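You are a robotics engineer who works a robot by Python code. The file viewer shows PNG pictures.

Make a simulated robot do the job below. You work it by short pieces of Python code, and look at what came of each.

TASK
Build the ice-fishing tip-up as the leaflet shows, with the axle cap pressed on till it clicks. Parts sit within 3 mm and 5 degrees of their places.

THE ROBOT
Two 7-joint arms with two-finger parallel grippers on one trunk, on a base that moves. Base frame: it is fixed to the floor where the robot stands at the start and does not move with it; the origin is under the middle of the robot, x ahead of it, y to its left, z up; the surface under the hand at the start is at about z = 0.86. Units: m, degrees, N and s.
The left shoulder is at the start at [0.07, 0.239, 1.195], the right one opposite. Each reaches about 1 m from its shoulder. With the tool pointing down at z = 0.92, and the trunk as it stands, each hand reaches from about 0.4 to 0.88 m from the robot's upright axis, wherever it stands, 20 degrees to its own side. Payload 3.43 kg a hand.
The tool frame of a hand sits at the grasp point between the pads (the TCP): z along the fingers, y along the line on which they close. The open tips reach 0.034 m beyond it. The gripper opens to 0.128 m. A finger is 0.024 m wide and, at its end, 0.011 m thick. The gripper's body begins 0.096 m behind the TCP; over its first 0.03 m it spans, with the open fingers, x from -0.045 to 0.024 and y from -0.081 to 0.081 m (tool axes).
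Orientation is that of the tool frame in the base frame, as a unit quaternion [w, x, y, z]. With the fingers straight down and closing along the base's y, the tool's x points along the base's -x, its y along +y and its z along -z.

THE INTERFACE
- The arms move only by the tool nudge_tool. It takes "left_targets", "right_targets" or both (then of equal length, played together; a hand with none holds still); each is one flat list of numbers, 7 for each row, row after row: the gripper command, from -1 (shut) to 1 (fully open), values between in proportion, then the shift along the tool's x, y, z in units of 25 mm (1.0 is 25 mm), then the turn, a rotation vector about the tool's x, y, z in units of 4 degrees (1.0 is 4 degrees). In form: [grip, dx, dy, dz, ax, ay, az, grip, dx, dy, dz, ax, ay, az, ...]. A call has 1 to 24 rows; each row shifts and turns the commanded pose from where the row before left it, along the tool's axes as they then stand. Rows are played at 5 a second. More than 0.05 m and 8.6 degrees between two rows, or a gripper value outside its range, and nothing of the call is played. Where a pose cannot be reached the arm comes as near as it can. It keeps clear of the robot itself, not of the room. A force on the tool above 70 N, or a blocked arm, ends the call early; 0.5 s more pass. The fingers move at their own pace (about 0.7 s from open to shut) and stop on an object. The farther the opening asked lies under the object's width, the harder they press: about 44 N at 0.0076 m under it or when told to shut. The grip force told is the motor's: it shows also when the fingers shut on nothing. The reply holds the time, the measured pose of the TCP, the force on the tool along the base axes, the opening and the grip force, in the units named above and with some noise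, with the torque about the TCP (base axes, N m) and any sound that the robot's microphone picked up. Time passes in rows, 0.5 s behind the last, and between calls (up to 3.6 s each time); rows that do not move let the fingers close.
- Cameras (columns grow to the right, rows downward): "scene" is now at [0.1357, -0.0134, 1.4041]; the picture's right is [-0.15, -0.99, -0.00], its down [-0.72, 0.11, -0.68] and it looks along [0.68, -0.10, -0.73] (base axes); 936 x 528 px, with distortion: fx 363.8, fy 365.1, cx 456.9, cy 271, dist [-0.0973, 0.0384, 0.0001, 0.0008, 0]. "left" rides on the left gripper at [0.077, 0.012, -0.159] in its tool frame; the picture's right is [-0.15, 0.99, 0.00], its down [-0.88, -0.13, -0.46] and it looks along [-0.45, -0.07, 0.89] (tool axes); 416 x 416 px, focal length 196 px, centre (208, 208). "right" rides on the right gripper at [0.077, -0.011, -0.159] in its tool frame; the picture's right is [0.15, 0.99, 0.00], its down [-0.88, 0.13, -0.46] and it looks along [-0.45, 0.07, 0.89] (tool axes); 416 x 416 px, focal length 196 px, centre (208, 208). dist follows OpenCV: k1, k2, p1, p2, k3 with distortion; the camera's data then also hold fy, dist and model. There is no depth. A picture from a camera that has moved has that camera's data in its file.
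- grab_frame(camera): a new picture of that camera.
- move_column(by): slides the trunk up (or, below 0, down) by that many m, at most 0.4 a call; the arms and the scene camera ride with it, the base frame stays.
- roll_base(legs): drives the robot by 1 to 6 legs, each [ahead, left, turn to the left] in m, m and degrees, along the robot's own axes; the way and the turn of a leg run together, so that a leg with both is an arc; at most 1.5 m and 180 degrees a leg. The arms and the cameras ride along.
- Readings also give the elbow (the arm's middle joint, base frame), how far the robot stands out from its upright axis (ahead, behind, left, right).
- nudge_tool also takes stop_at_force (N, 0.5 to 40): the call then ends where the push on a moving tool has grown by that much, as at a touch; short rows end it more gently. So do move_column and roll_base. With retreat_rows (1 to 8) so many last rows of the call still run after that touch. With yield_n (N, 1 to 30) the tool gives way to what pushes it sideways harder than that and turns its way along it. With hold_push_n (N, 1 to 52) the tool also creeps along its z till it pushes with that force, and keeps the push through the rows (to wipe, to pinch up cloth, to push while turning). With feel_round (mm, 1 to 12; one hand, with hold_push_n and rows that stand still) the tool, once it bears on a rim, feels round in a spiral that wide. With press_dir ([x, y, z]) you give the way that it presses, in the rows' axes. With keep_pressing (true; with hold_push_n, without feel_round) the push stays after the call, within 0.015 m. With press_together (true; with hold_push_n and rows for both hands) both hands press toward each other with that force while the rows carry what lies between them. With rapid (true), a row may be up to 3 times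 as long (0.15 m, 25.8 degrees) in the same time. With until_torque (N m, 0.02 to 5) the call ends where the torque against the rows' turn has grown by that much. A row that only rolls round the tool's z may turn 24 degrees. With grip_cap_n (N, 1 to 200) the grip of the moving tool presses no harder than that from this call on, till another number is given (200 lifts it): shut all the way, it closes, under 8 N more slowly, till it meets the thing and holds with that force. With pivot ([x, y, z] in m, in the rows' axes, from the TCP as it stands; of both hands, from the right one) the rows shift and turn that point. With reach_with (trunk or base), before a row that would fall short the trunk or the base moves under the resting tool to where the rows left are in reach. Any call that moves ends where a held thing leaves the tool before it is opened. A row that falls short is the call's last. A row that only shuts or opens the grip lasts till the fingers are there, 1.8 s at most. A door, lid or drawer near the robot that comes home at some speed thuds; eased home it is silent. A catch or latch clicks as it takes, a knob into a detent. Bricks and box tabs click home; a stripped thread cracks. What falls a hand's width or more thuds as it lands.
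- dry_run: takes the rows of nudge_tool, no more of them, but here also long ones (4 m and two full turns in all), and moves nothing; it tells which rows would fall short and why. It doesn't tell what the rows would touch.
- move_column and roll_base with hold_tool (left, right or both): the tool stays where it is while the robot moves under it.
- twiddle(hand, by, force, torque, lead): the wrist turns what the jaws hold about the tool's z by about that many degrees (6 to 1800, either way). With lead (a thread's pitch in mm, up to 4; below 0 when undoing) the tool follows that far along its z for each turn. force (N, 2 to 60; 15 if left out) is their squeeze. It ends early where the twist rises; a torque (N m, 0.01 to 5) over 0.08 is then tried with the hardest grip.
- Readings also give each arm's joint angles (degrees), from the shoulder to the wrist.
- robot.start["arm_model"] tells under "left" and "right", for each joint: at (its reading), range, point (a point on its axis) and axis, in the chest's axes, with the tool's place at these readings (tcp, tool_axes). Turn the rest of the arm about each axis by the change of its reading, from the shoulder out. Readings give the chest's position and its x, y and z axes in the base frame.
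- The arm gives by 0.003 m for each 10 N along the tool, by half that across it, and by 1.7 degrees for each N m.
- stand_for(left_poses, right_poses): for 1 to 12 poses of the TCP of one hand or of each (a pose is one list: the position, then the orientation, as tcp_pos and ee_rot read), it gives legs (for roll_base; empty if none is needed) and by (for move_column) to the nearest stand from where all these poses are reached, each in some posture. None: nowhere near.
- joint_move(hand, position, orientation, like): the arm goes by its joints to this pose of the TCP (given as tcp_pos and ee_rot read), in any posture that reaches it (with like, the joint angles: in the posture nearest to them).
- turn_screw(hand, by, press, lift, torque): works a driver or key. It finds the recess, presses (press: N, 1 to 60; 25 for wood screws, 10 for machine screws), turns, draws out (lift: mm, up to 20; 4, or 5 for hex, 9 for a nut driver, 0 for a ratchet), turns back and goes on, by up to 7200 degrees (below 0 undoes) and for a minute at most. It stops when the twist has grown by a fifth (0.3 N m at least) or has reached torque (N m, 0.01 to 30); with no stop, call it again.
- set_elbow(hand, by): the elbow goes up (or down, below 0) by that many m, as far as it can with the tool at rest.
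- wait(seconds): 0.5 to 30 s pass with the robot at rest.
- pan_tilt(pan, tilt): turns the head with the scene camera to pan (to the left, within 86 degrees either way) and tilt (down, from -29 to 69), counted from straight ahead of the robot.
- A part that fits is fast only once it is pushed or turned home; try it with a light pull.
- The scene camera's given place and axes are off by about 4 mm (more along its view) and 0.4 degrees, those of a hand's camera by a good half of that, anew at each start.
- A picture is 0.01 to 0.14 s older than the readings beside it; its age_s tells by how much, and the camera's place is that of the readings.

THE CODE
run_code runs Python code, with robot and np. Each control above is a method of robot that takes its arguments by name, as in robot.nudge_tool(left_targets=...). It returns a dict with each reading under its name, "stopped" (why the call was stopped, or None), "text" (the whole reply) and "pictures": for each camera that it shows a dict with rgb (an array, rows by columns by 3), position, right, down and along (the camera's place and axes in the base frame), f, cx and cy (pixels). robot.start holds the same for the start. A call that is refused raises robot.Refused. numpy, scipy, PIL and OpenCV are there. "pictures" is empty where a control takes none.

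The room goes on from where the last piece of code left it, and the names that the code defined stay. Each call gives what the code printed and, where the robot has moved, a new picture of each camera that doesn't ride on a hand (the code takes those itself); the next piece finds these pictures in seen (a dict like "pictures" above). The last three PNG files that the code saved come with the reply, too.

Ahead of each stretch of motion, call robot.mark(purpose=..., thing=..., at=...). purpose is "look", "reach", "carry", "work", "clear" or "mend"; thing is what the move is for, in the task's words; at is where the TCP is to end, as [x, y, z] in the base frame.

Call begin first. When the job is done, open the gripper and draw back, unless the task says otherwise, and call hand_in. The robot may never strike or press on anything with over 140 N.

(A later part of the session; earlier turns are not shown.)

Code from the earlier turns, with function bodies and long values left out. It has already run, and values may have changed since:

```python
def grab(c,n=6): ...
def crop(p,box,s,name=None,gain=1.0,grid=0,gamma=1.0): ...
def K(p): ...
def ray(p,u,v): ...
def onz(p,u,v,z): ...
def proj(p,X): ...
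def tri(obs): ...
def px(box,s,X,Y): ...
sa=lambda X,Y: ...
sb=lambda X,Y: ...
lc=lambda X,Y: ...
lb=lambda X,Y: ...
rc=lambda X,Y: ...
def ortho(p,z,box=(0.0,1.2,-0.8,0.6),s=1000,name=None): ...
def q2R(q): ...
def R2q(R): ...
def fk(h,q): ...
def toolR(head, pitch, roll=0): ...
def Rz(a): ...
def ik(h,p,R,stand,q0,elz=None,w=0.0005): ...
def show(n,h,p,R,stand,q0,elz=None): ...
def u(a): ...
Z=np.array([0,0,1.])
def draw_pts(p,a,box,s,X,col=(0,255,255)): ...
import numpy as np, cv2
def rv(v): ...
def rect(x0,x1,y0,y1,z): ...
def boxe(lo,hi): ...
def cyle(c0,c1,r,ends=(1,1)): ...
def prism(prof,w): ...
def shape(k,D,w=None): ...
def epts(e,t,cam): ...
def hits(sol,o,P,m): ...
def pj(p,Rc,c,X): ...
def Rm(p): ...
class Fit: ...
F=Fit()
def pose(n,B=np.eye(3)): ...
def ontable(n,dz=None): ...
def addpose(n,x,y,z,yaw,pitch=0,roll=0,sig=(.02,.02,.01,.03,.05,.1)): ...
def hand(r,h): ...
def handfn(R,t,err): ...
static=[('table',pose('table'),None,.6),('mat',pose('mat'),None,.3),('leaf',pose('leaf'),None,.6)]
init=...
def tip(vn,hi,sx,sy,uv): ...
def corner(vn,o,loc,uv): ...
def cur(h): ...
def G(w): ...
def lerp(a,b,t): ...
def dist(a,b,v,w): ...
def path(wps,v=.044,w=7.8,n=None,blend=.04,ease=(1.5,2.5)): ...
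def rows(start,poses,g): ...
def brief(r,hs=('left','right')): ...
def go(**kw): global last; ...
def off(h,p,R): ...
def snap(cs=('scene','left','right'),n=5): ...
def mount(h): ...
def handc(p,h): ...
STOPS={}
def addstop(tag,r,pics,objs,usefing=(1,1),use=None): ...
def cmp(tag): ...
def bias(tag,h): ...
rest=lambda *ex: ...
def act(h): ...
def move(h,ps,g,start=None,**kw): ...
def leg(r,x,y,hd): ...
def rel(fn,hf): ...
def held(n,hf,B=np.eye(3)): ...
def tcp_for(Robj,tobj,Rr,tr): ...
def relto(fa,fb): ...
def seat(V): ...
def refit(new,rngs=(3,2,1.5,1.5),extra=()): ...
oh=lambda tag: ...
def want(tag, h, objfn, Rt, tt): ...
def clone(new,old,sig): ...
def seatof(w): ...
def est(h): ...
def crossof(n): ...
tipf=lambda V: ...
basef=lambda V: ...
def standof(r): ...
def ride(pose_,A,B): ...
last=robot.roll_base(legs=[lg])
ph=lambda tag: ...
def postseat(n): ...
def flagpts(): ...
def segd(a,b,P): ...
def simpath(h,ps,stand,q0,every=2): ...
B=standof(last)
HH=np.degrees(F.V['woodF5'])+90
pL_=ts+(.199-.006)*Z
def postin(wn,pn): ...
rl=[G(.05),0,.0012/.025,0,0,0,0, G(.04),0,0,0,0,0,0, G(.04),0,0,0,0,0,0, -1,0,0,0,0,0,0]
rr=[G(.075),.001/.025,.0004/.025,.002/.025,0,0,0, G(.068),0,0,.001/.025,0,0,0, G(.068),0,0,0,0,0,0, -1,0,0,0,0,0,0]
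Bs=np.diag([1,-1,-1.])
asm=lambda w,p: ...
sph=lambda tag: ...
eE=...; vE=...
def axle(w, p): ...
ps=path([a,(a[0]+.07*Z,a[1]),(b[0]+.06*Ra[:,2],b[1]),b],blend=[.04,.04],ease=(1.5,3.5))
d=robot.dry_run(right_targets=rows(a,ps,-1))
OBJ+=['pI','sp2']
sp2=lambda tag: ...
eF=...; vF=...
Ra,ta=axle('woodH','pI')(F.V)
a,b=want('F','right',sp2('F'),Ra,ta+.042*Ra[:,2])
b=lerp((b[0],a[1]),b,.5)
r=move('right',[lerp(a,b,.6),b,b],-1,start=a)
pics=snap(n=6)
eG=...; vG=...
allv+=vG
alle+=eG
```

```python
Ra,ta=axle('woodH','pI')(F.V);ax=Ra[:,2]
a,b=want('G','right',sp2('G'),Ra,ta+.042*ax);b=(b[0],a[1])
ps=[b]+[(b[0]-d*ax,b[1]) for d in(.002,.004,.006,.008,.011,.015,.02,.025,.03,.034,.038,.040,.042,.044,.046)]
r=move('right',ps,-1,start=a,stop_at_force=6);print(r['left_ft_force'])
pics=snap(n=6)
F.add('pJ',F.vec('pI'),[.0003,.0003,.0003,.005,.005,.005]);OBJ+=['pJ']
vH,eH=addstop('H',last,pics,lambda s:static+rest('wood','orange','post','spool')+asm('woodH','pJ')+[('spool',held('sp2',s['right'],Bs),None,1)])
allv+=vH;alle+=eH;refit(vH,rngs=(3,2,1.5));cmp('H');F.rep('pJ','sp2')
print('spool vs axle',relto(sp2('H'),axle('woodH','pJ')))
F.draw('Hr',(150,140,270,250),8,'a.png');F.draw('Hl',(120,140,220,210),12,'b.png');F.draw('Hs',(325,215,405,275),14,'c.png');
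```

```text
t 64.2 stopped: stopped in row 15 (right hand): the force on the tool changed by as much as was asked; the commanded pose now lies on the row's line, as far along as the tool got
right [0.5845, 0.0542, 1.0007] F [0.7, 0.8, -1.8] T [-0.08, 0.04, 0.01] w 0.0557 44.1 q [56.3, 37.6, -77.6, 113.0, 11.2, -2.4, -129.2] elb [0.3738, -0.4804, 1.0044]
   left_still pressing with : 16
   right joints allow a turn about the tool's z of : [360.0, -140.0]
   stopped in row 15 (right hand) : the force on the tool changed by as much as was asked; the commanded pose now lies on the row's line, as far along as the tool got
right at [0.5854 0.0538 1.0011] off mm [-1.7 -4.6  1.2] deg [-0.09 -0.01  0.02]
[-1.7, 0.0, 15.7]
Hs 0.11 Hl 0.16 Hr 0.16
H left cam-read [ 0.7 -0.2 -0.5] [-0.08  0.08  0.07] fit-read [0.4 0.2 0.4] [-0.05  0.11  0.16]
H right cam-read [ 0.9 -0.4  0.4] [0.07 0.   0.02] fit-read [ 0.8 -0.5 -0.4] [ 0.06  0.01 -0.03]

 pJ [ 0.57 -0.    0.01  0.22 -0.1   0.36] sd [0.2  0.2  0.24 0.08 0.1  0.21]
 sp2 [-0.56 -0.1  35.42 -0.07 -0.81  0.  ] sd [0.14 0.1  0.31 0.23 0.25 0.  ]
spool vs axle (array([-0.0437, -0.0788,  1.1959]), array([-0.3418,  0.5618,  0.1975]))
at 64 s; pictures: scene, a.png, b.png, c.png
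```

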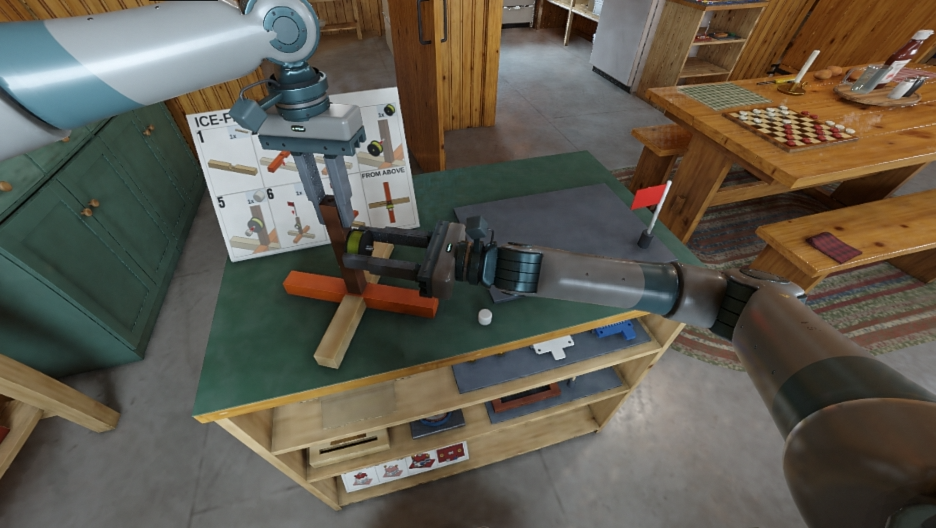

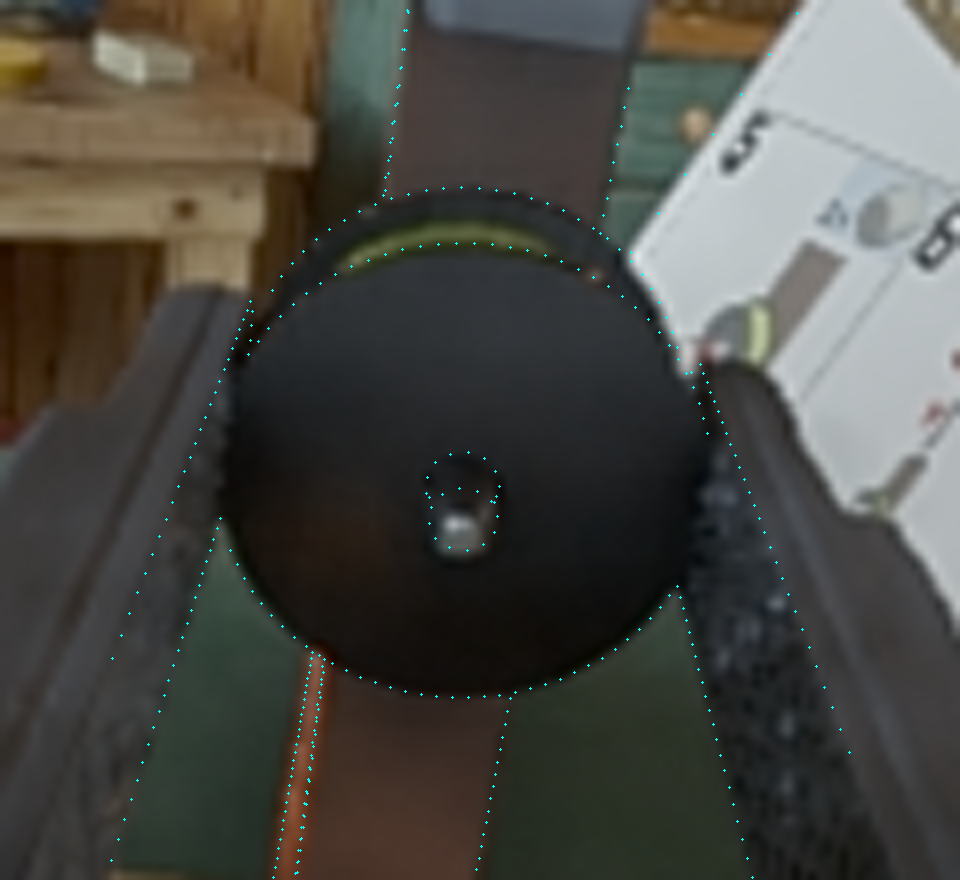

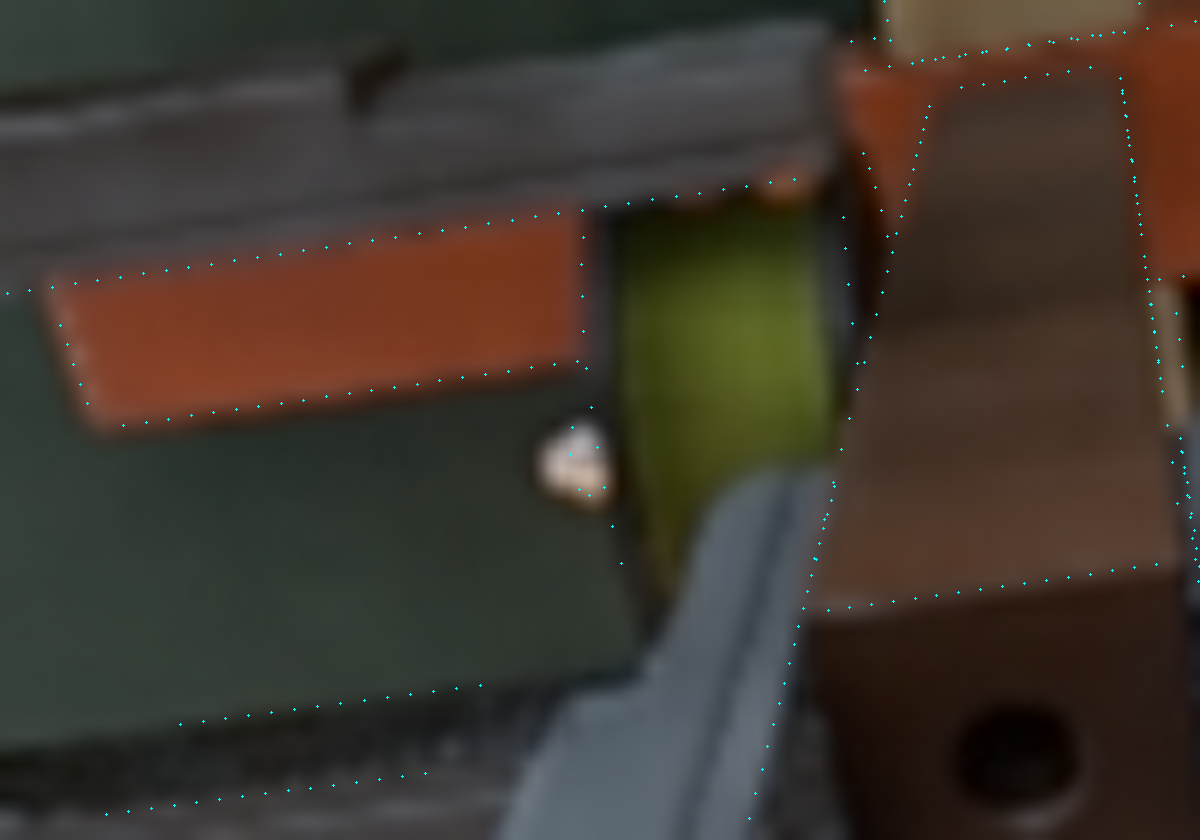

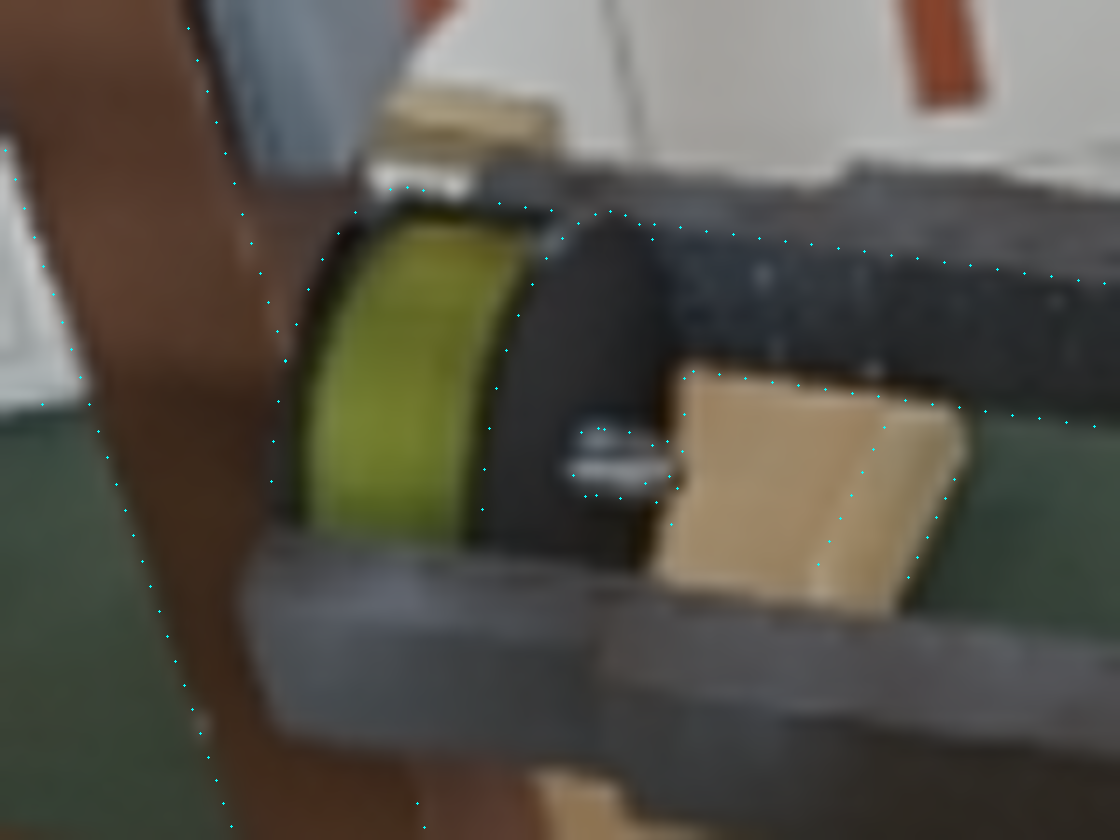

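```python
cc=np.array([F.V['cap0'],F.V['cap1'],0]);zt=F.V['table2'];pC=cc+(zt+.0345+.006)*Z
a=est('right');a1=(a[0]-.001*ax,a[1])
for hs in(-5,15,35):
    RC=toolR(hs,0,180)
    ps=path([a1,(a[0]+.065*ax,a[1]),(pC+.06*Z,RC),(pC,RC)],blend=[.025,.03],ease=(1.5,3.5));print(hs,len(ps))
    simpath('right',ps,B,last['right_joint angles'],4)
    print(robot.dry_run(right_targets=rows(a,ps,0))['text'])
```

```text
-5 19
0 [  56   40  -78  115   12   -2 -129] err 0.000 0.0 elb [ 0.37 -0.49  1.  ] wr [ 0.5  -0.18  1.  ] tcp [0.58 0.04 1.  ] flag d 0.229 0.289
4 [  64   50  -82  131   25  -28 -121] err 0.000 0.0 elb [ 0.35 -0.55  1.07] wr [ 0.44 -0.23  1.06] tcp [ 0.55 -0.03  0.99] flag d 0.256 0.292
8 [  76   46  -84  136   47  -59 -109] err 0.000 0.0 elb [ 0.39 -0.53  1.12] wr [ 0.42 -0.2   1.14] tcp [ 0.54 -0.07  0.98] flag d 0.265 0.334
12 [ 86  40 -86 129  71 -79 -98] err 0.000 0.0 elb [ 0.42 -0.49  1.17] wr [ 0.46 -0.16  1.19] tcp [ 0.53 -0.1   0.97] flag d 0.257 0.342
16 [ 86  34 -90 117  86 -90 -92] err 0.000 0.0 elb [ 0.45 -0.46  1.17] wr [ 0.52 -0.13  1.16] tcp [ 0.52 -0.13  0.93] flag d 0.232 0.329
18 [ 84  34 -91 117  83 -88 -92] err 0.000 0.0 elb [ 0.45 -0.46  1.15] wr [ 0.52 -0.13  1.14] tcp [ 0.52 -0.13  0.9 ] flag d 0.223 0.329
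every row is in reach
15 18
0 [  56   40  -78  115   12   -2 -129] err 0.000 0.0 elb [ 0.37 -0.49  1.  ] wr [ 0.5  -0.18  1.  ] tcp [0.58 0.04 1.  ] flag d 0.229 0.289
4 [  71   51  -89  130   28  -24 -123] err 0.000 0.0 elb [ 0.36 -0.56  1.1 ] wr [ 0.45 -0.23  1.07] tcp [ 0.55 -0.04  0.99] flag d 0.250 0.284
8 [  88   47  -95  133   55  -51 -118] err 0.000 0.0 elb [ 0.39 -0.53  1.18] wr [ 0.44 -0.2   1.15] tcp [ 0.54 -0.07  0.98] flag d 0.272 0.326
12 [  97   39  -99  126   81  -71 -114] err 0.000 0.0 elb [ 0.43 -0.49  1.23] wr [ 0.48 -0.15  1.19] tcp [ 0.53 -0.1   0.97] flag d 0.281 0.336
16 [  94   33 -104  117   88  -78 -111] err 0.000 0.0 elb [ 0.45 -0.45  1.21] wr [ 0.52 -0.13  1.14] tcp [ 0.52 -0.13  0.91] flag d 0.250 0.329
17 [  94   33 -104  117   87  -78 -111] err 0.000 0.0 elb [ 0.45 -0.45  1.21] wr [ 0.52 -0.13  1.14] tcp [ 0.52 -0.13  0.9 ] flag d 0.247 0.329
every row is in reach
35 17
0 [  56   40  -78  115   12   -2 -129] err 0.000 0.0 elb [ 0.37 -0.49  1.  ] wr [ 0.5  -0.18  1.  ] tcp [0.58 0.04 1.  ] flag d 0.229 0.289
4 [  80   51  -98  128   31  -20 -126] err 0.000 0.0 elb [ 0.37 -0.56  1.14] wr [ 0.46 -0.23  1.08] tcp [ 0.55 -0.04  0.99] flag d 0.244 0.275
8 [ 102   45 -111  130   64  -41 -129] err 0.000 0.0 elb [ 0.4  -0.52  1.25] wr [ 0.46 -0.2   1.16] tcp [ 0.54 -0.08  0.98] flag d 0.285 0.318
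12 [ 110   34 -115  122   92  -61 -133] err 0.000 0.0 elb [ 0.43 -0.46  1.31] wr [ 0.5  -0.15  1.19] tcp [ 0.52 -0.11  0.96] flag d 0.313 0.332
16 [ 105   29 -119  117   93  -65 -131] err 0.000 0.0 elb [ 0.45 -0.43  1.28] wr [ 0.52 -0.13  1.14] tcp [ 0.52 -0.13  0.9 ] flag d 0.283 0.329
every row is in reach
at 64 s; pictures: scene
```

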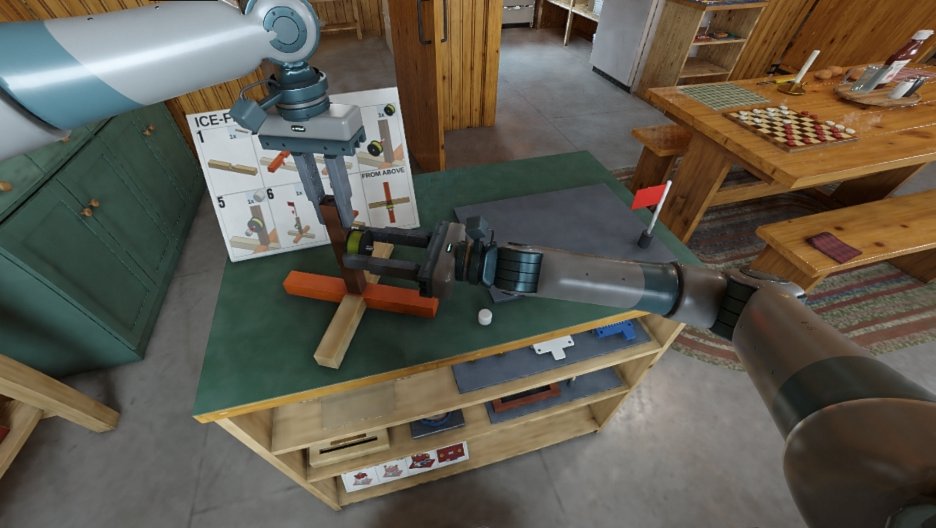

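```python
RC=toolR(20,0,180)
ps=[a1]*4+path([a1,(a[0]+.065*ax,a[1]),(pC+.06*Z,RC),(pC,RC)],blend=[.025,.03],ease=(1.5,3.5))
g=np.r_[-1,-1,np.interp(np.arange(len(ps)-2),[0,7,11],[G(.08),G(.08),G(.048)])]
robot.mark(purpose='reach',thing='axle cap',at=list(pC))
r=move('right',ps,g,start=a);print(r['left_ft_force'])
pics=snap(n=6)
def onaxle(w,p,n):
    def f(V):
        R,t=axle(w,p)(V);v=[V[n+str(i)] for i in range(6)];return R@rv(v[3:]),t+R@np.array(v[:3])
    return f
F.add('spA',[-.0004,0,.0005,0,0,0],[.0003,.0003,.003,.01,.01,0]);OBJ+=['spA']
asm2=lambda w,p,s:asm(w,p)+[('spool',onaxle(w,p,s),None,1)]
vI,eI=addstop('I',last,pics,lambda s:static+rest('wood','orange','post','spool')+asm2('woodH','pJ','spA'))
allv+=vI;alle+=eI;refit(vI,rngs=(3,2,1.5));cmp('I');F.rep('spA','cap','cH','cR')
print('cap in right',rel(init['cap'][1],STOPS['I']['right']))
F.draw('Ir',(150,140,270,250),8,'a.png');F.draw('Il',(120,140,220,210),12,'b.png');crop(pics['right'],(0,0,416,300),3,'c.png',gamma=.75);
```

```text
t 69.3 stopped: None
right [0.5167, -0.127, 0.8996] F [-0.6, 0.7, -0.4] T [-0.02, -0.01, -0.03] w 0.0478 0.0 q [100.0, 31.0, -112.9, 116.5, 90.0, -70.4, -116.0] elb [0.4474, -0.4392, 1.25]
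   left_still pressing with : 16
   right joints allow a turn about the tool's z of : [290.0, -50.0]
right at [ 0.5157 -0.1275  0.8998] off mm [-2.3 -1.3 -0.9] deg [0.05 0.22 0.04]
[-0.6, -0.6, 15.7]
Is 0.11 Il 0.15 Ir 0.13
I left cam-read [ 0.7 -0.3 -0.5] [-0.08  0.08  0.05] fit-read [0.1 0.1 0.4] [-0.05  0.07  0.11]
I right cam-read [-1.  -0.5  0.2] [-0.05  0.08  0.01] fit-read [0.8 0.8 1.5] [0.02 0.2  0.02]

 spA [-0.51  0.01  0.89 -0.08  0.22  0.  ] sd [0.26 0.24 0.27 0.47 0.44 0.  ]
 cap [ 517.94 -126.15  860.      0.      0.      0.  ] sd [0.21 0.21 0.   0.   0.   0.  ]cH 15.88(0.21); cR 12.01(0.06); 
cap in right (array([[ 0.9394,  0.3429, -0.0048],
       [ 0.3429, -0.9394, -0.0039],
       [-0.0059,  0.002 , -1.    ]]), array([0.0006, 0.0003, 0.0409]))
at 69 s; pictures: scene, a.png, b.png, c.png
```

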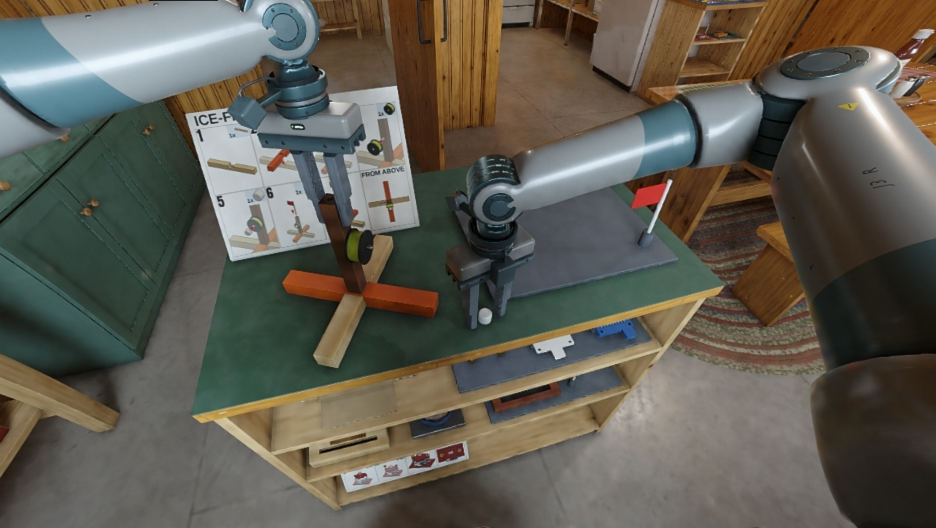

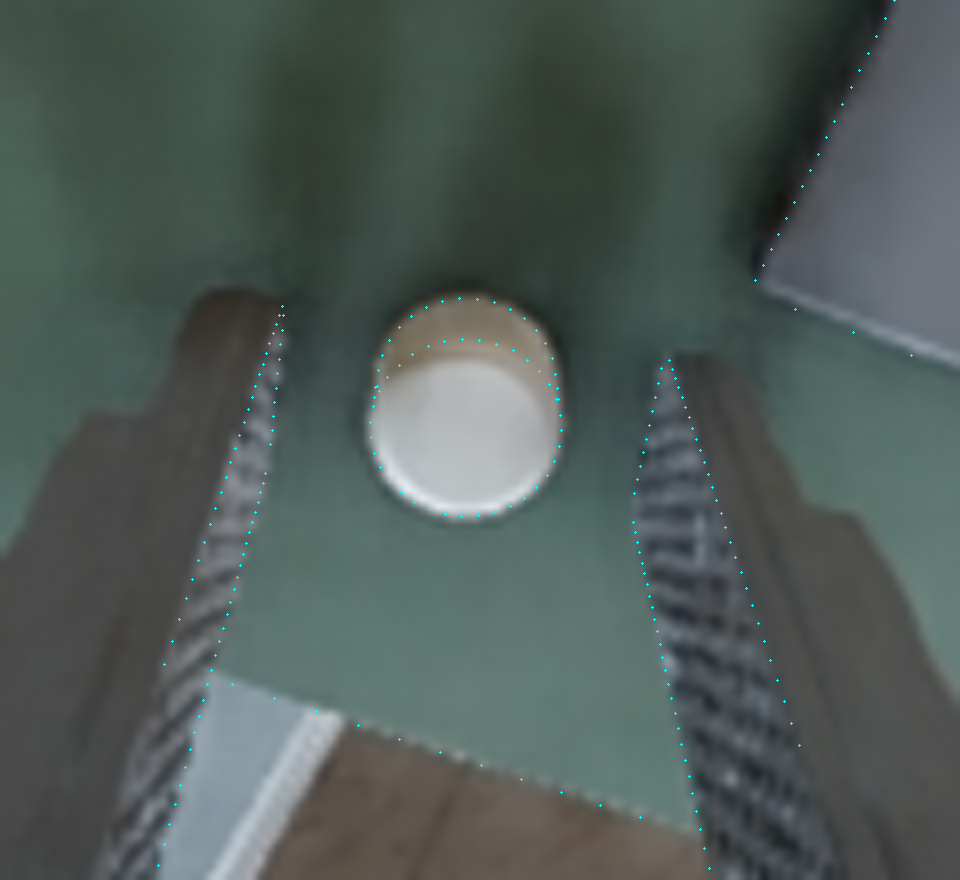

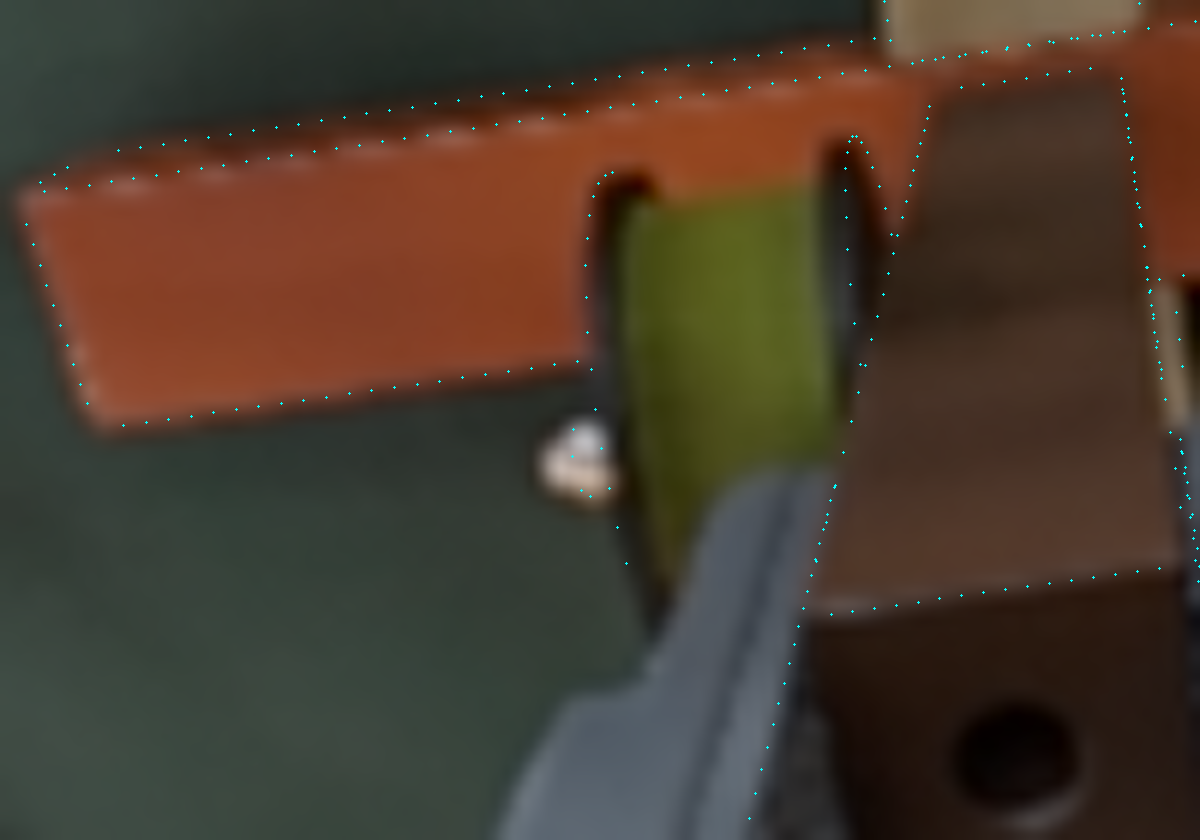

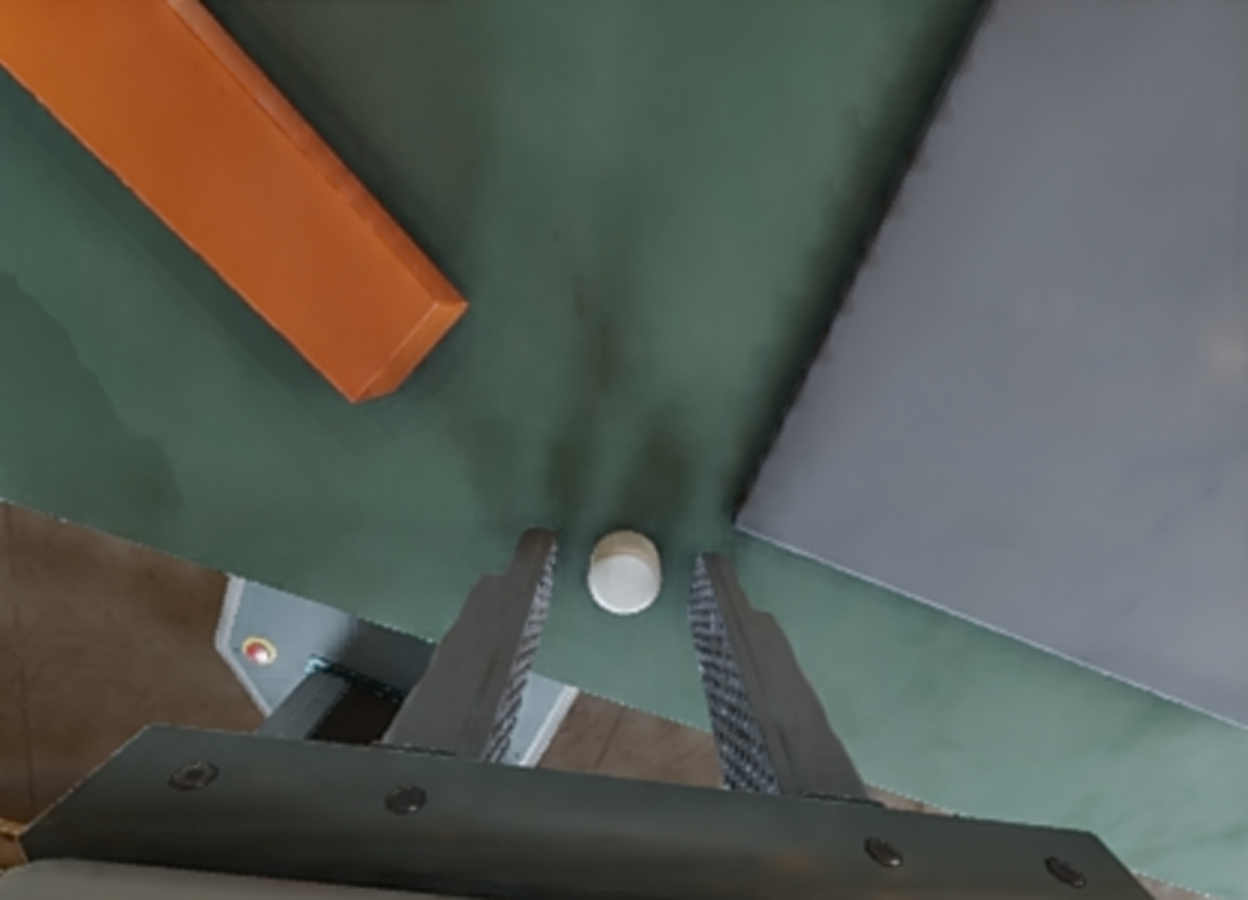

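```python
r=go(right_targets=[G(.036),.0003/.025,.0002/.025,.0025/.025,0,0,0, G(.032),0,0,.001/.025,0,0,0, G(.032),0,0,0,0,0,0, -1,0,0,0,0,0,0])
pics=snap(n=6)
F.add('cph',[0.0003,0,.0374,0,0,0],[.002,.0002,.002,.003,.003,0]);OBJ+=['cph']
cph=lambda tag,n='cph':held(n,STOPS[tag]['right'],Bs)
vJ,eJ=addstop('J',last,pics,lambda s:static+rest('wood','orange','post','spool','cap')+asm2('woodH','pJ','spA')+[('cap',held('cph',s['right'],Bs),None,1)])
allv+=vJ;alle+=eJ;refit(vJ,rngs=(3,2,1.5));cmp('J');F.rep('cph')
assert .02<last['right_width']<.026
Ra,ta=axle('woodH','pJ')(F.V);ax=Ra[:,2]
a,b=want('J','right',cph('J'),Ra,ta+.046*ax)
ps=path([a,(a[0]+.06*Z,a[1]),(b[0]+.035*ax,b[1]),b],blend=[.03,.015],ease=(1.5,3.5))
simpath('right',ps,B,last['right_joint angles'],4)
d=robot.dry_run(right_targets=rows(a,ps,-1));print(len(ps),d['text']);assert 'every row' in d['text']
robot.mark(purpose='carry',thing='axle cap',at=list(b[0]-.018*ax))
r=move('right',ps+[ps[-1]],-1,start=a);print(r['left_ft_force'])
pics=snap(n=6)
vK,eK=addstop('K',last,pics,lambda s:static+rest('wood','orange','post','spool','cap')+asm2('woodH','pJ','spA')+[('cap',held('cph',s['right'],Bs),None,1)])
allv+=vK;alle+=eK;refit(vK,rngs=(4,3,2,1.5));cmp('K');F.rep('cph','spA')
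print('cap vs axle',relto(cph('K'),axle('woodH','pJ')))
F.draw('Kr',(150,140,270,250),8,'a.png');F.draw('Kl',(120,140,220,210),12,'b.png');F.draw('Ks',(335,220,415,275),14,'c.png');
```

```text
t 70.4 stopped: None
right [0.5175, -0.1265, 0.896] F [0.4, 0.2, 0.6] T [0.0, 0.02, -0.04] w 0.0229 44.2 q [99.7, 30.9, -113.0, 116.2, 89.8, -70.2, -116.1] elb [0.4498, -0.439, 1.2461]
   left_mean force : [-0.23, 0.19, 16.05]
   left_still pressing with : 16
   right_mean force : [0.05, -0.08, -0.03]
   right joints allow a turn about the tool's z of : [290.0, -50.0]
Js 0.12 Jl 0.15 Jr 0.11
J left cam-read [ 0.8 -0.3 -0.6] [-0.07  0.06  0.05] fit-read [0.2 0.1 0.3] [-0.05  0.07  0.1 ]
J right cam-read [-0.4  0.4  2.6] [-0.07  0.1   0.04] fit-read [0.6 0.9 2.4] [-0.02  0.19  0.03]

 cph [-0.59 -0.   37.21 -0.    0.01  0.  ] sd [0.29 0.16 0.72 0.17 0.17 0.  ]
0 [ 101   31 -112  117   92  -71 -117] err 0.000 0.0 elb [ 0.45 -0.44  1.26] wr [ 0.52 -0.13  1.15] tcp [ 0.52 -0.13  0.91] flag d 0.273 0.329
4 [ 102   41 -106  128   76  -59 -118] err 0.000 0.0 elb [ 0.41 -0.5   1.25] wr [ 0.47 -0.17  1.18] tcp [ 0.53 -0.1   0.97] flag d 0.293 0.331
8 [  89   50 -101  133   47  -38 -121] err 0.000 0.0 elb [ 0.37 -0.55  1.18] wr [ 0.44 -0.22  1.13] tcp [ 0.54 -0.07  0.98] flag d 0.270 0.305
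12 [  65   52  -86  126   21  -11 -126] err 0.000 0.0 elb [ 0.34 -0.56  1.07] wr [ 0.46 -0.25  1.04] tcp [ 0.55 -0.04  0.99] flag d 0.240 0.260
16 [  56   44  -78  117   15    0 -131] err 0.000 0.0 elb [ 0.35 -0.52  1.01] wr [ 0.49 -0.21  1.  ] tcp [0.57 0.01 1.  ] flag d 0.230 0.267
17 every row is in reach
t 74.2 stopped: None
right [0.5675, 0.0096, 0.9998] F [-0.1, -0.8, -1.0] T [0.02, -0.03, 0.0] w 0.0229 44.1 q [55.0, 44.1, -77.4, 116.6, 8.6, 0.5, -126.1] elb [0.3429, -0.5162, 1.0177]
   left_still pressing with : 16
   right joints allow a turn about the tool's z of : [360.0, -140.0]
right at [0.5683 0.0086 0.9999] off mm [-1.5 -1.  -0.5] deg [ 0.07 -0.01  0.03]
[0.1, 0.2, 15.1]
Ks 0.12 Kl 0.17 Kr 0.19
K left cam-read [ 0.8 -0.2 -0.5] [-0.04  0.06  0.04] fit-read [0.2 0.2 0.5] [-0.04  0.09  0.11]
K right cam-read [ 0.8 -1.   0.1] [ 0.07  0.14 -0.  ] fit-read [ 0.9 -0.3 -0.7] [ 0.1   0.17 -0.11]

 cph [-0.54  0.03 37.41  0.01  0.03  0.  ] sd [0.18 0.14 0.41 0.17 0.17 0.  ]
 spA [-0.69  0.03  0.96 -0.26  0.38  0.  ] sd [0.2  0.17 0.18 0.36 0.3  0.  ]
cap vs axle (array([-1.0948,  1.1251, 46.5464]), array([-0.0664, -0.1027, -0.0405]))
at 74 s; pictures: scene, a.png, b.png, c.png
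```

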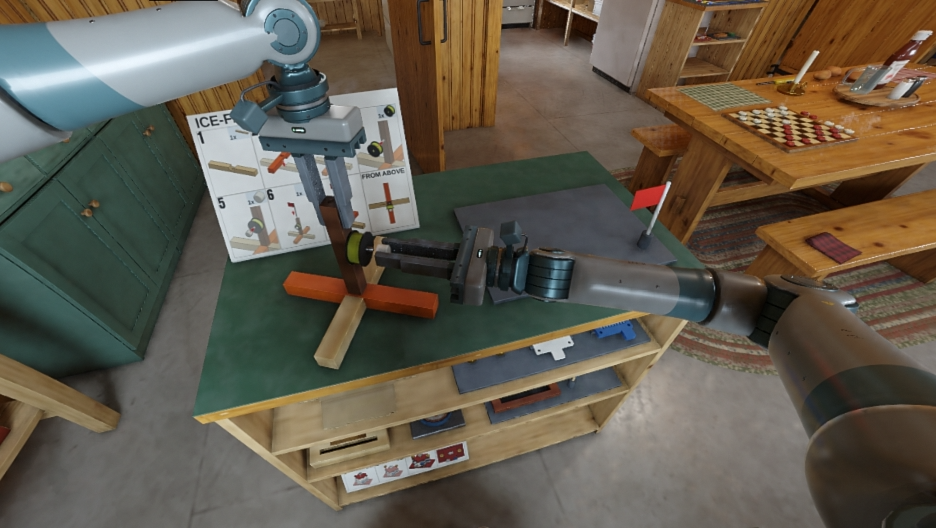

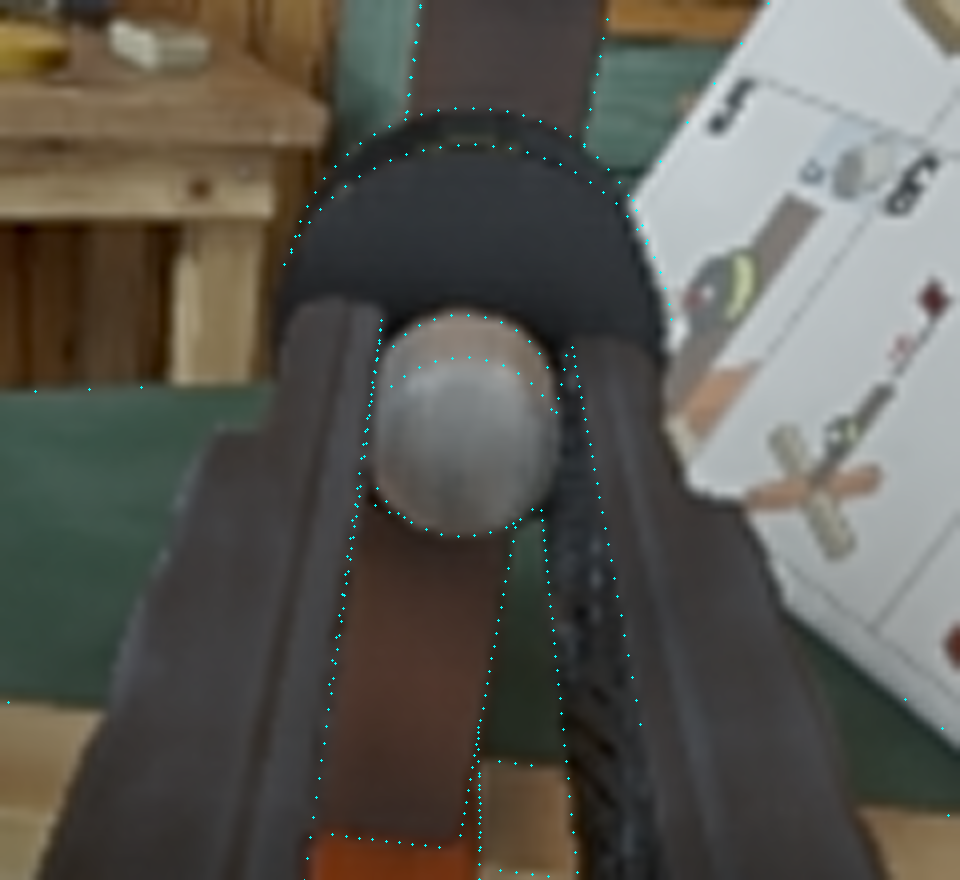

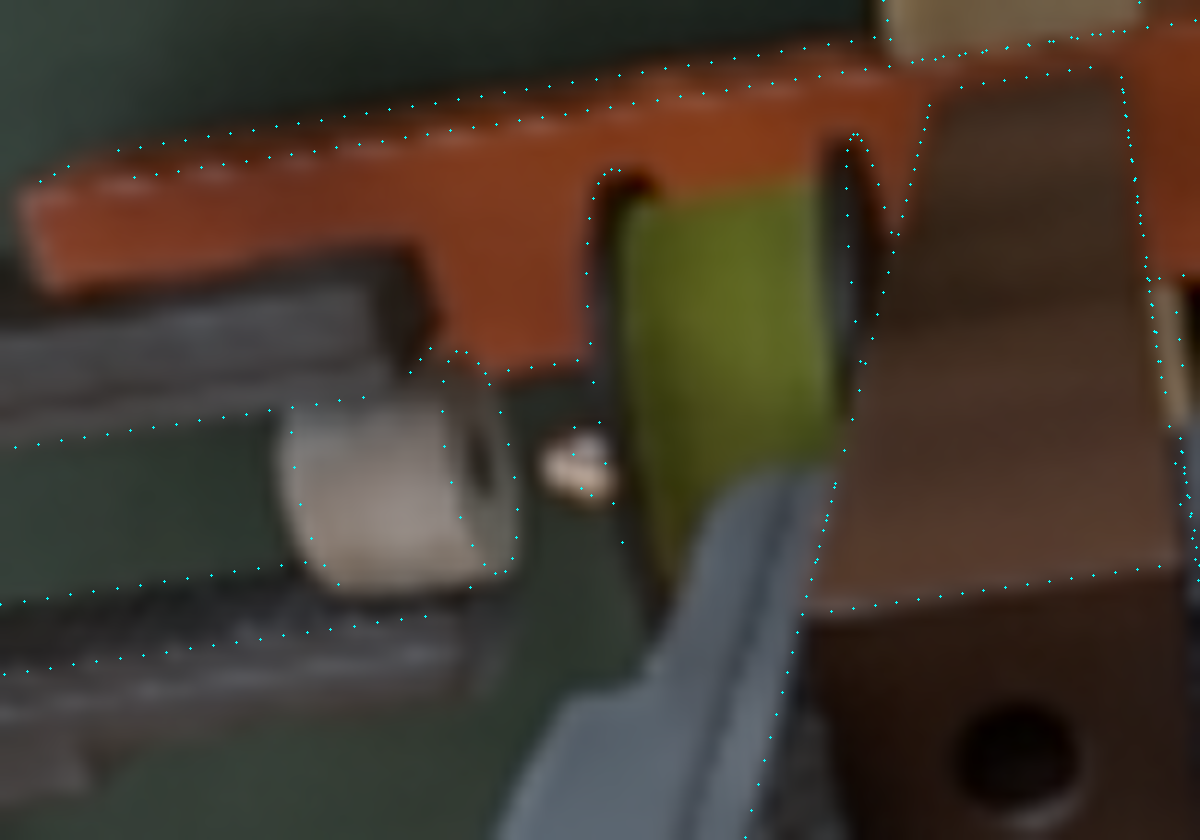

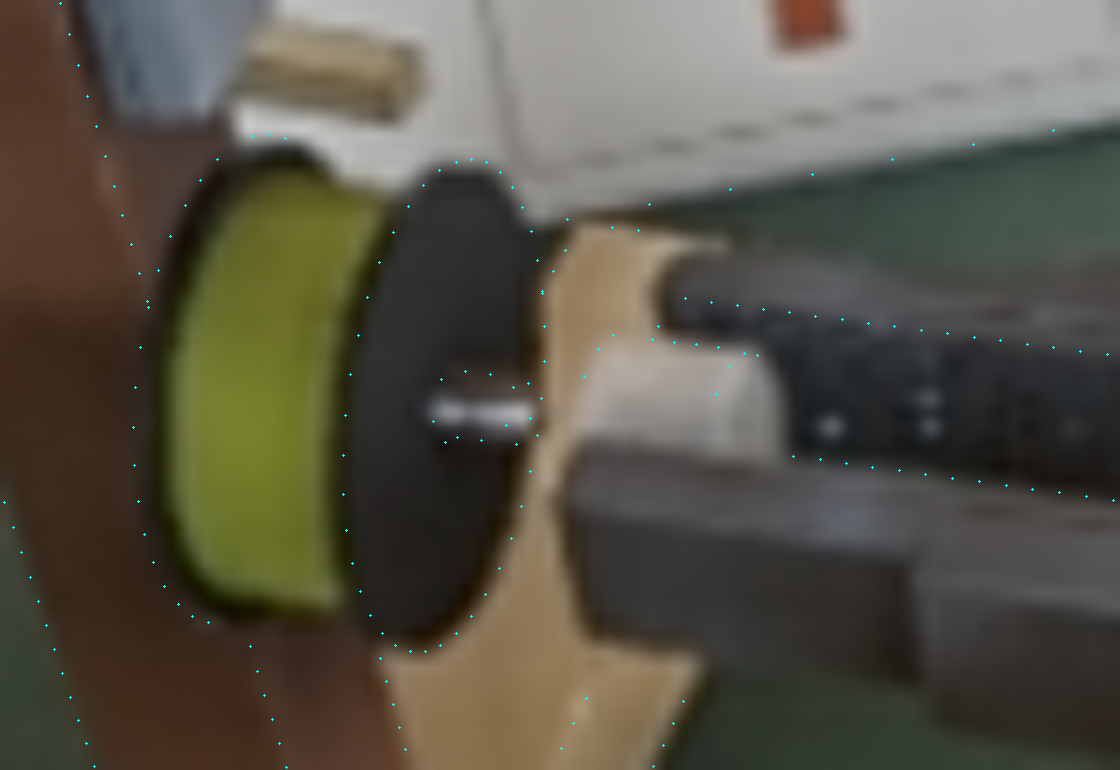

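```python
Ra,ta=axle('woodH','pJ')(F.V);ax=Ra[:,2]
a,b=want('K','right',cph('K'),Ra,ta+.043*ax);b=(b[0],a[1])
ps=[b]+[(b[0]-d*ax,b[1]) for d in(.002,.004,.006,.008,.010,.012,.014,.016,.018)]
r=move('right',ps,-1,start=a,stop_at_force=5);print(r['left_ft_force'])
def capstop(tag,n='cph',pn='pJ',sn='spA'):
    global allv,alle,pics
    pics=snap(n=6)
    v,e=addstop(tag,last,pics,lambda s:static+rest('wood','orange','post','spool','cap')+asm2('woodH',pn,sn)+[('cap',held(n,s['right'],Bs),None,1)])
    allv+=v;alle+=e;refit(v,rngs=(3,2,1.5));cmp(tag);F.rep(n,sn,pn)
    print('cap vs axle',relto(cph(tag,n),axle('woodH',pn)))
    F.draw(tag+'l',(120,140,220,210),12,'b.png');F.draw(tag+'s',(335,220,415,275),14,'c.png')
capstop('L')
```

```text
t 76.2 stopped: stopped in row 8 (right hand): the force on the tool changed by as much as was asked; the commanded pose now lies on the row's line, as far along as the tool got
right [0.5743, 0.0217, 1.0004] F [-1.9, 1.5, 0.1] T [0.0, 0.0, 0.13] w 0.0229 44.2 q [56.0, 42.4, -78.0, 115.5, 8.4, 0.0, -125.5] elb [0.3541, -0.5105, 1.0174]
   left_still pressing with : 16
   right joints allow a turn about the tool's z of : [360.0, -220.0]
   stopped in row 8 (right hand) : the force on the tool changed by as much as was asked; the commanded pose now lies on the row's line, as far along as the tool got
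right at [0.5732 0.0214 1.0008] off mm [-3.4 -7.8  0.5] deg [-0.09  0.04  0.2 ]
[0.9, 0.3, 15.3]
Ls 0.11 Ll 0.16 Lr 0.17
L left cam-read [ 0.8 -0.3 -0.6] [-0.05  0.08  0.08] fit-read [0.3 0.3 0.4] [-0.05  0.11  0.15]
L right cam-read [-1.1 -0.3  0.4] [0.1  0.08 0.09] fit-read [-0.3 -1.  -0.2] [0.03 0.08 0.01]

 cph [-0.51  0.03 37.35  0.01  0.04  0.  ] sd [0.15 0.12 0.35 0.17 0.17 0.  ]
 spA [-0.74  0.07  0.96 -0.32  0.42  0.  ] sd [0.19 0.15 0.16 0.33 0.27 0.  ]
 pJ [ 0.57 -0.01 -0.14  0.3  -0.06  0.23] sd [0.11 0.13 0.17 0.05 0.06 0.16]
cap vs axle (array([-0.0664, -0.3728, 33.8702]), array([ 0.1273,  0.059 , -0.0205]))
at 76 s; pictures: scene, b.png, c.png
```

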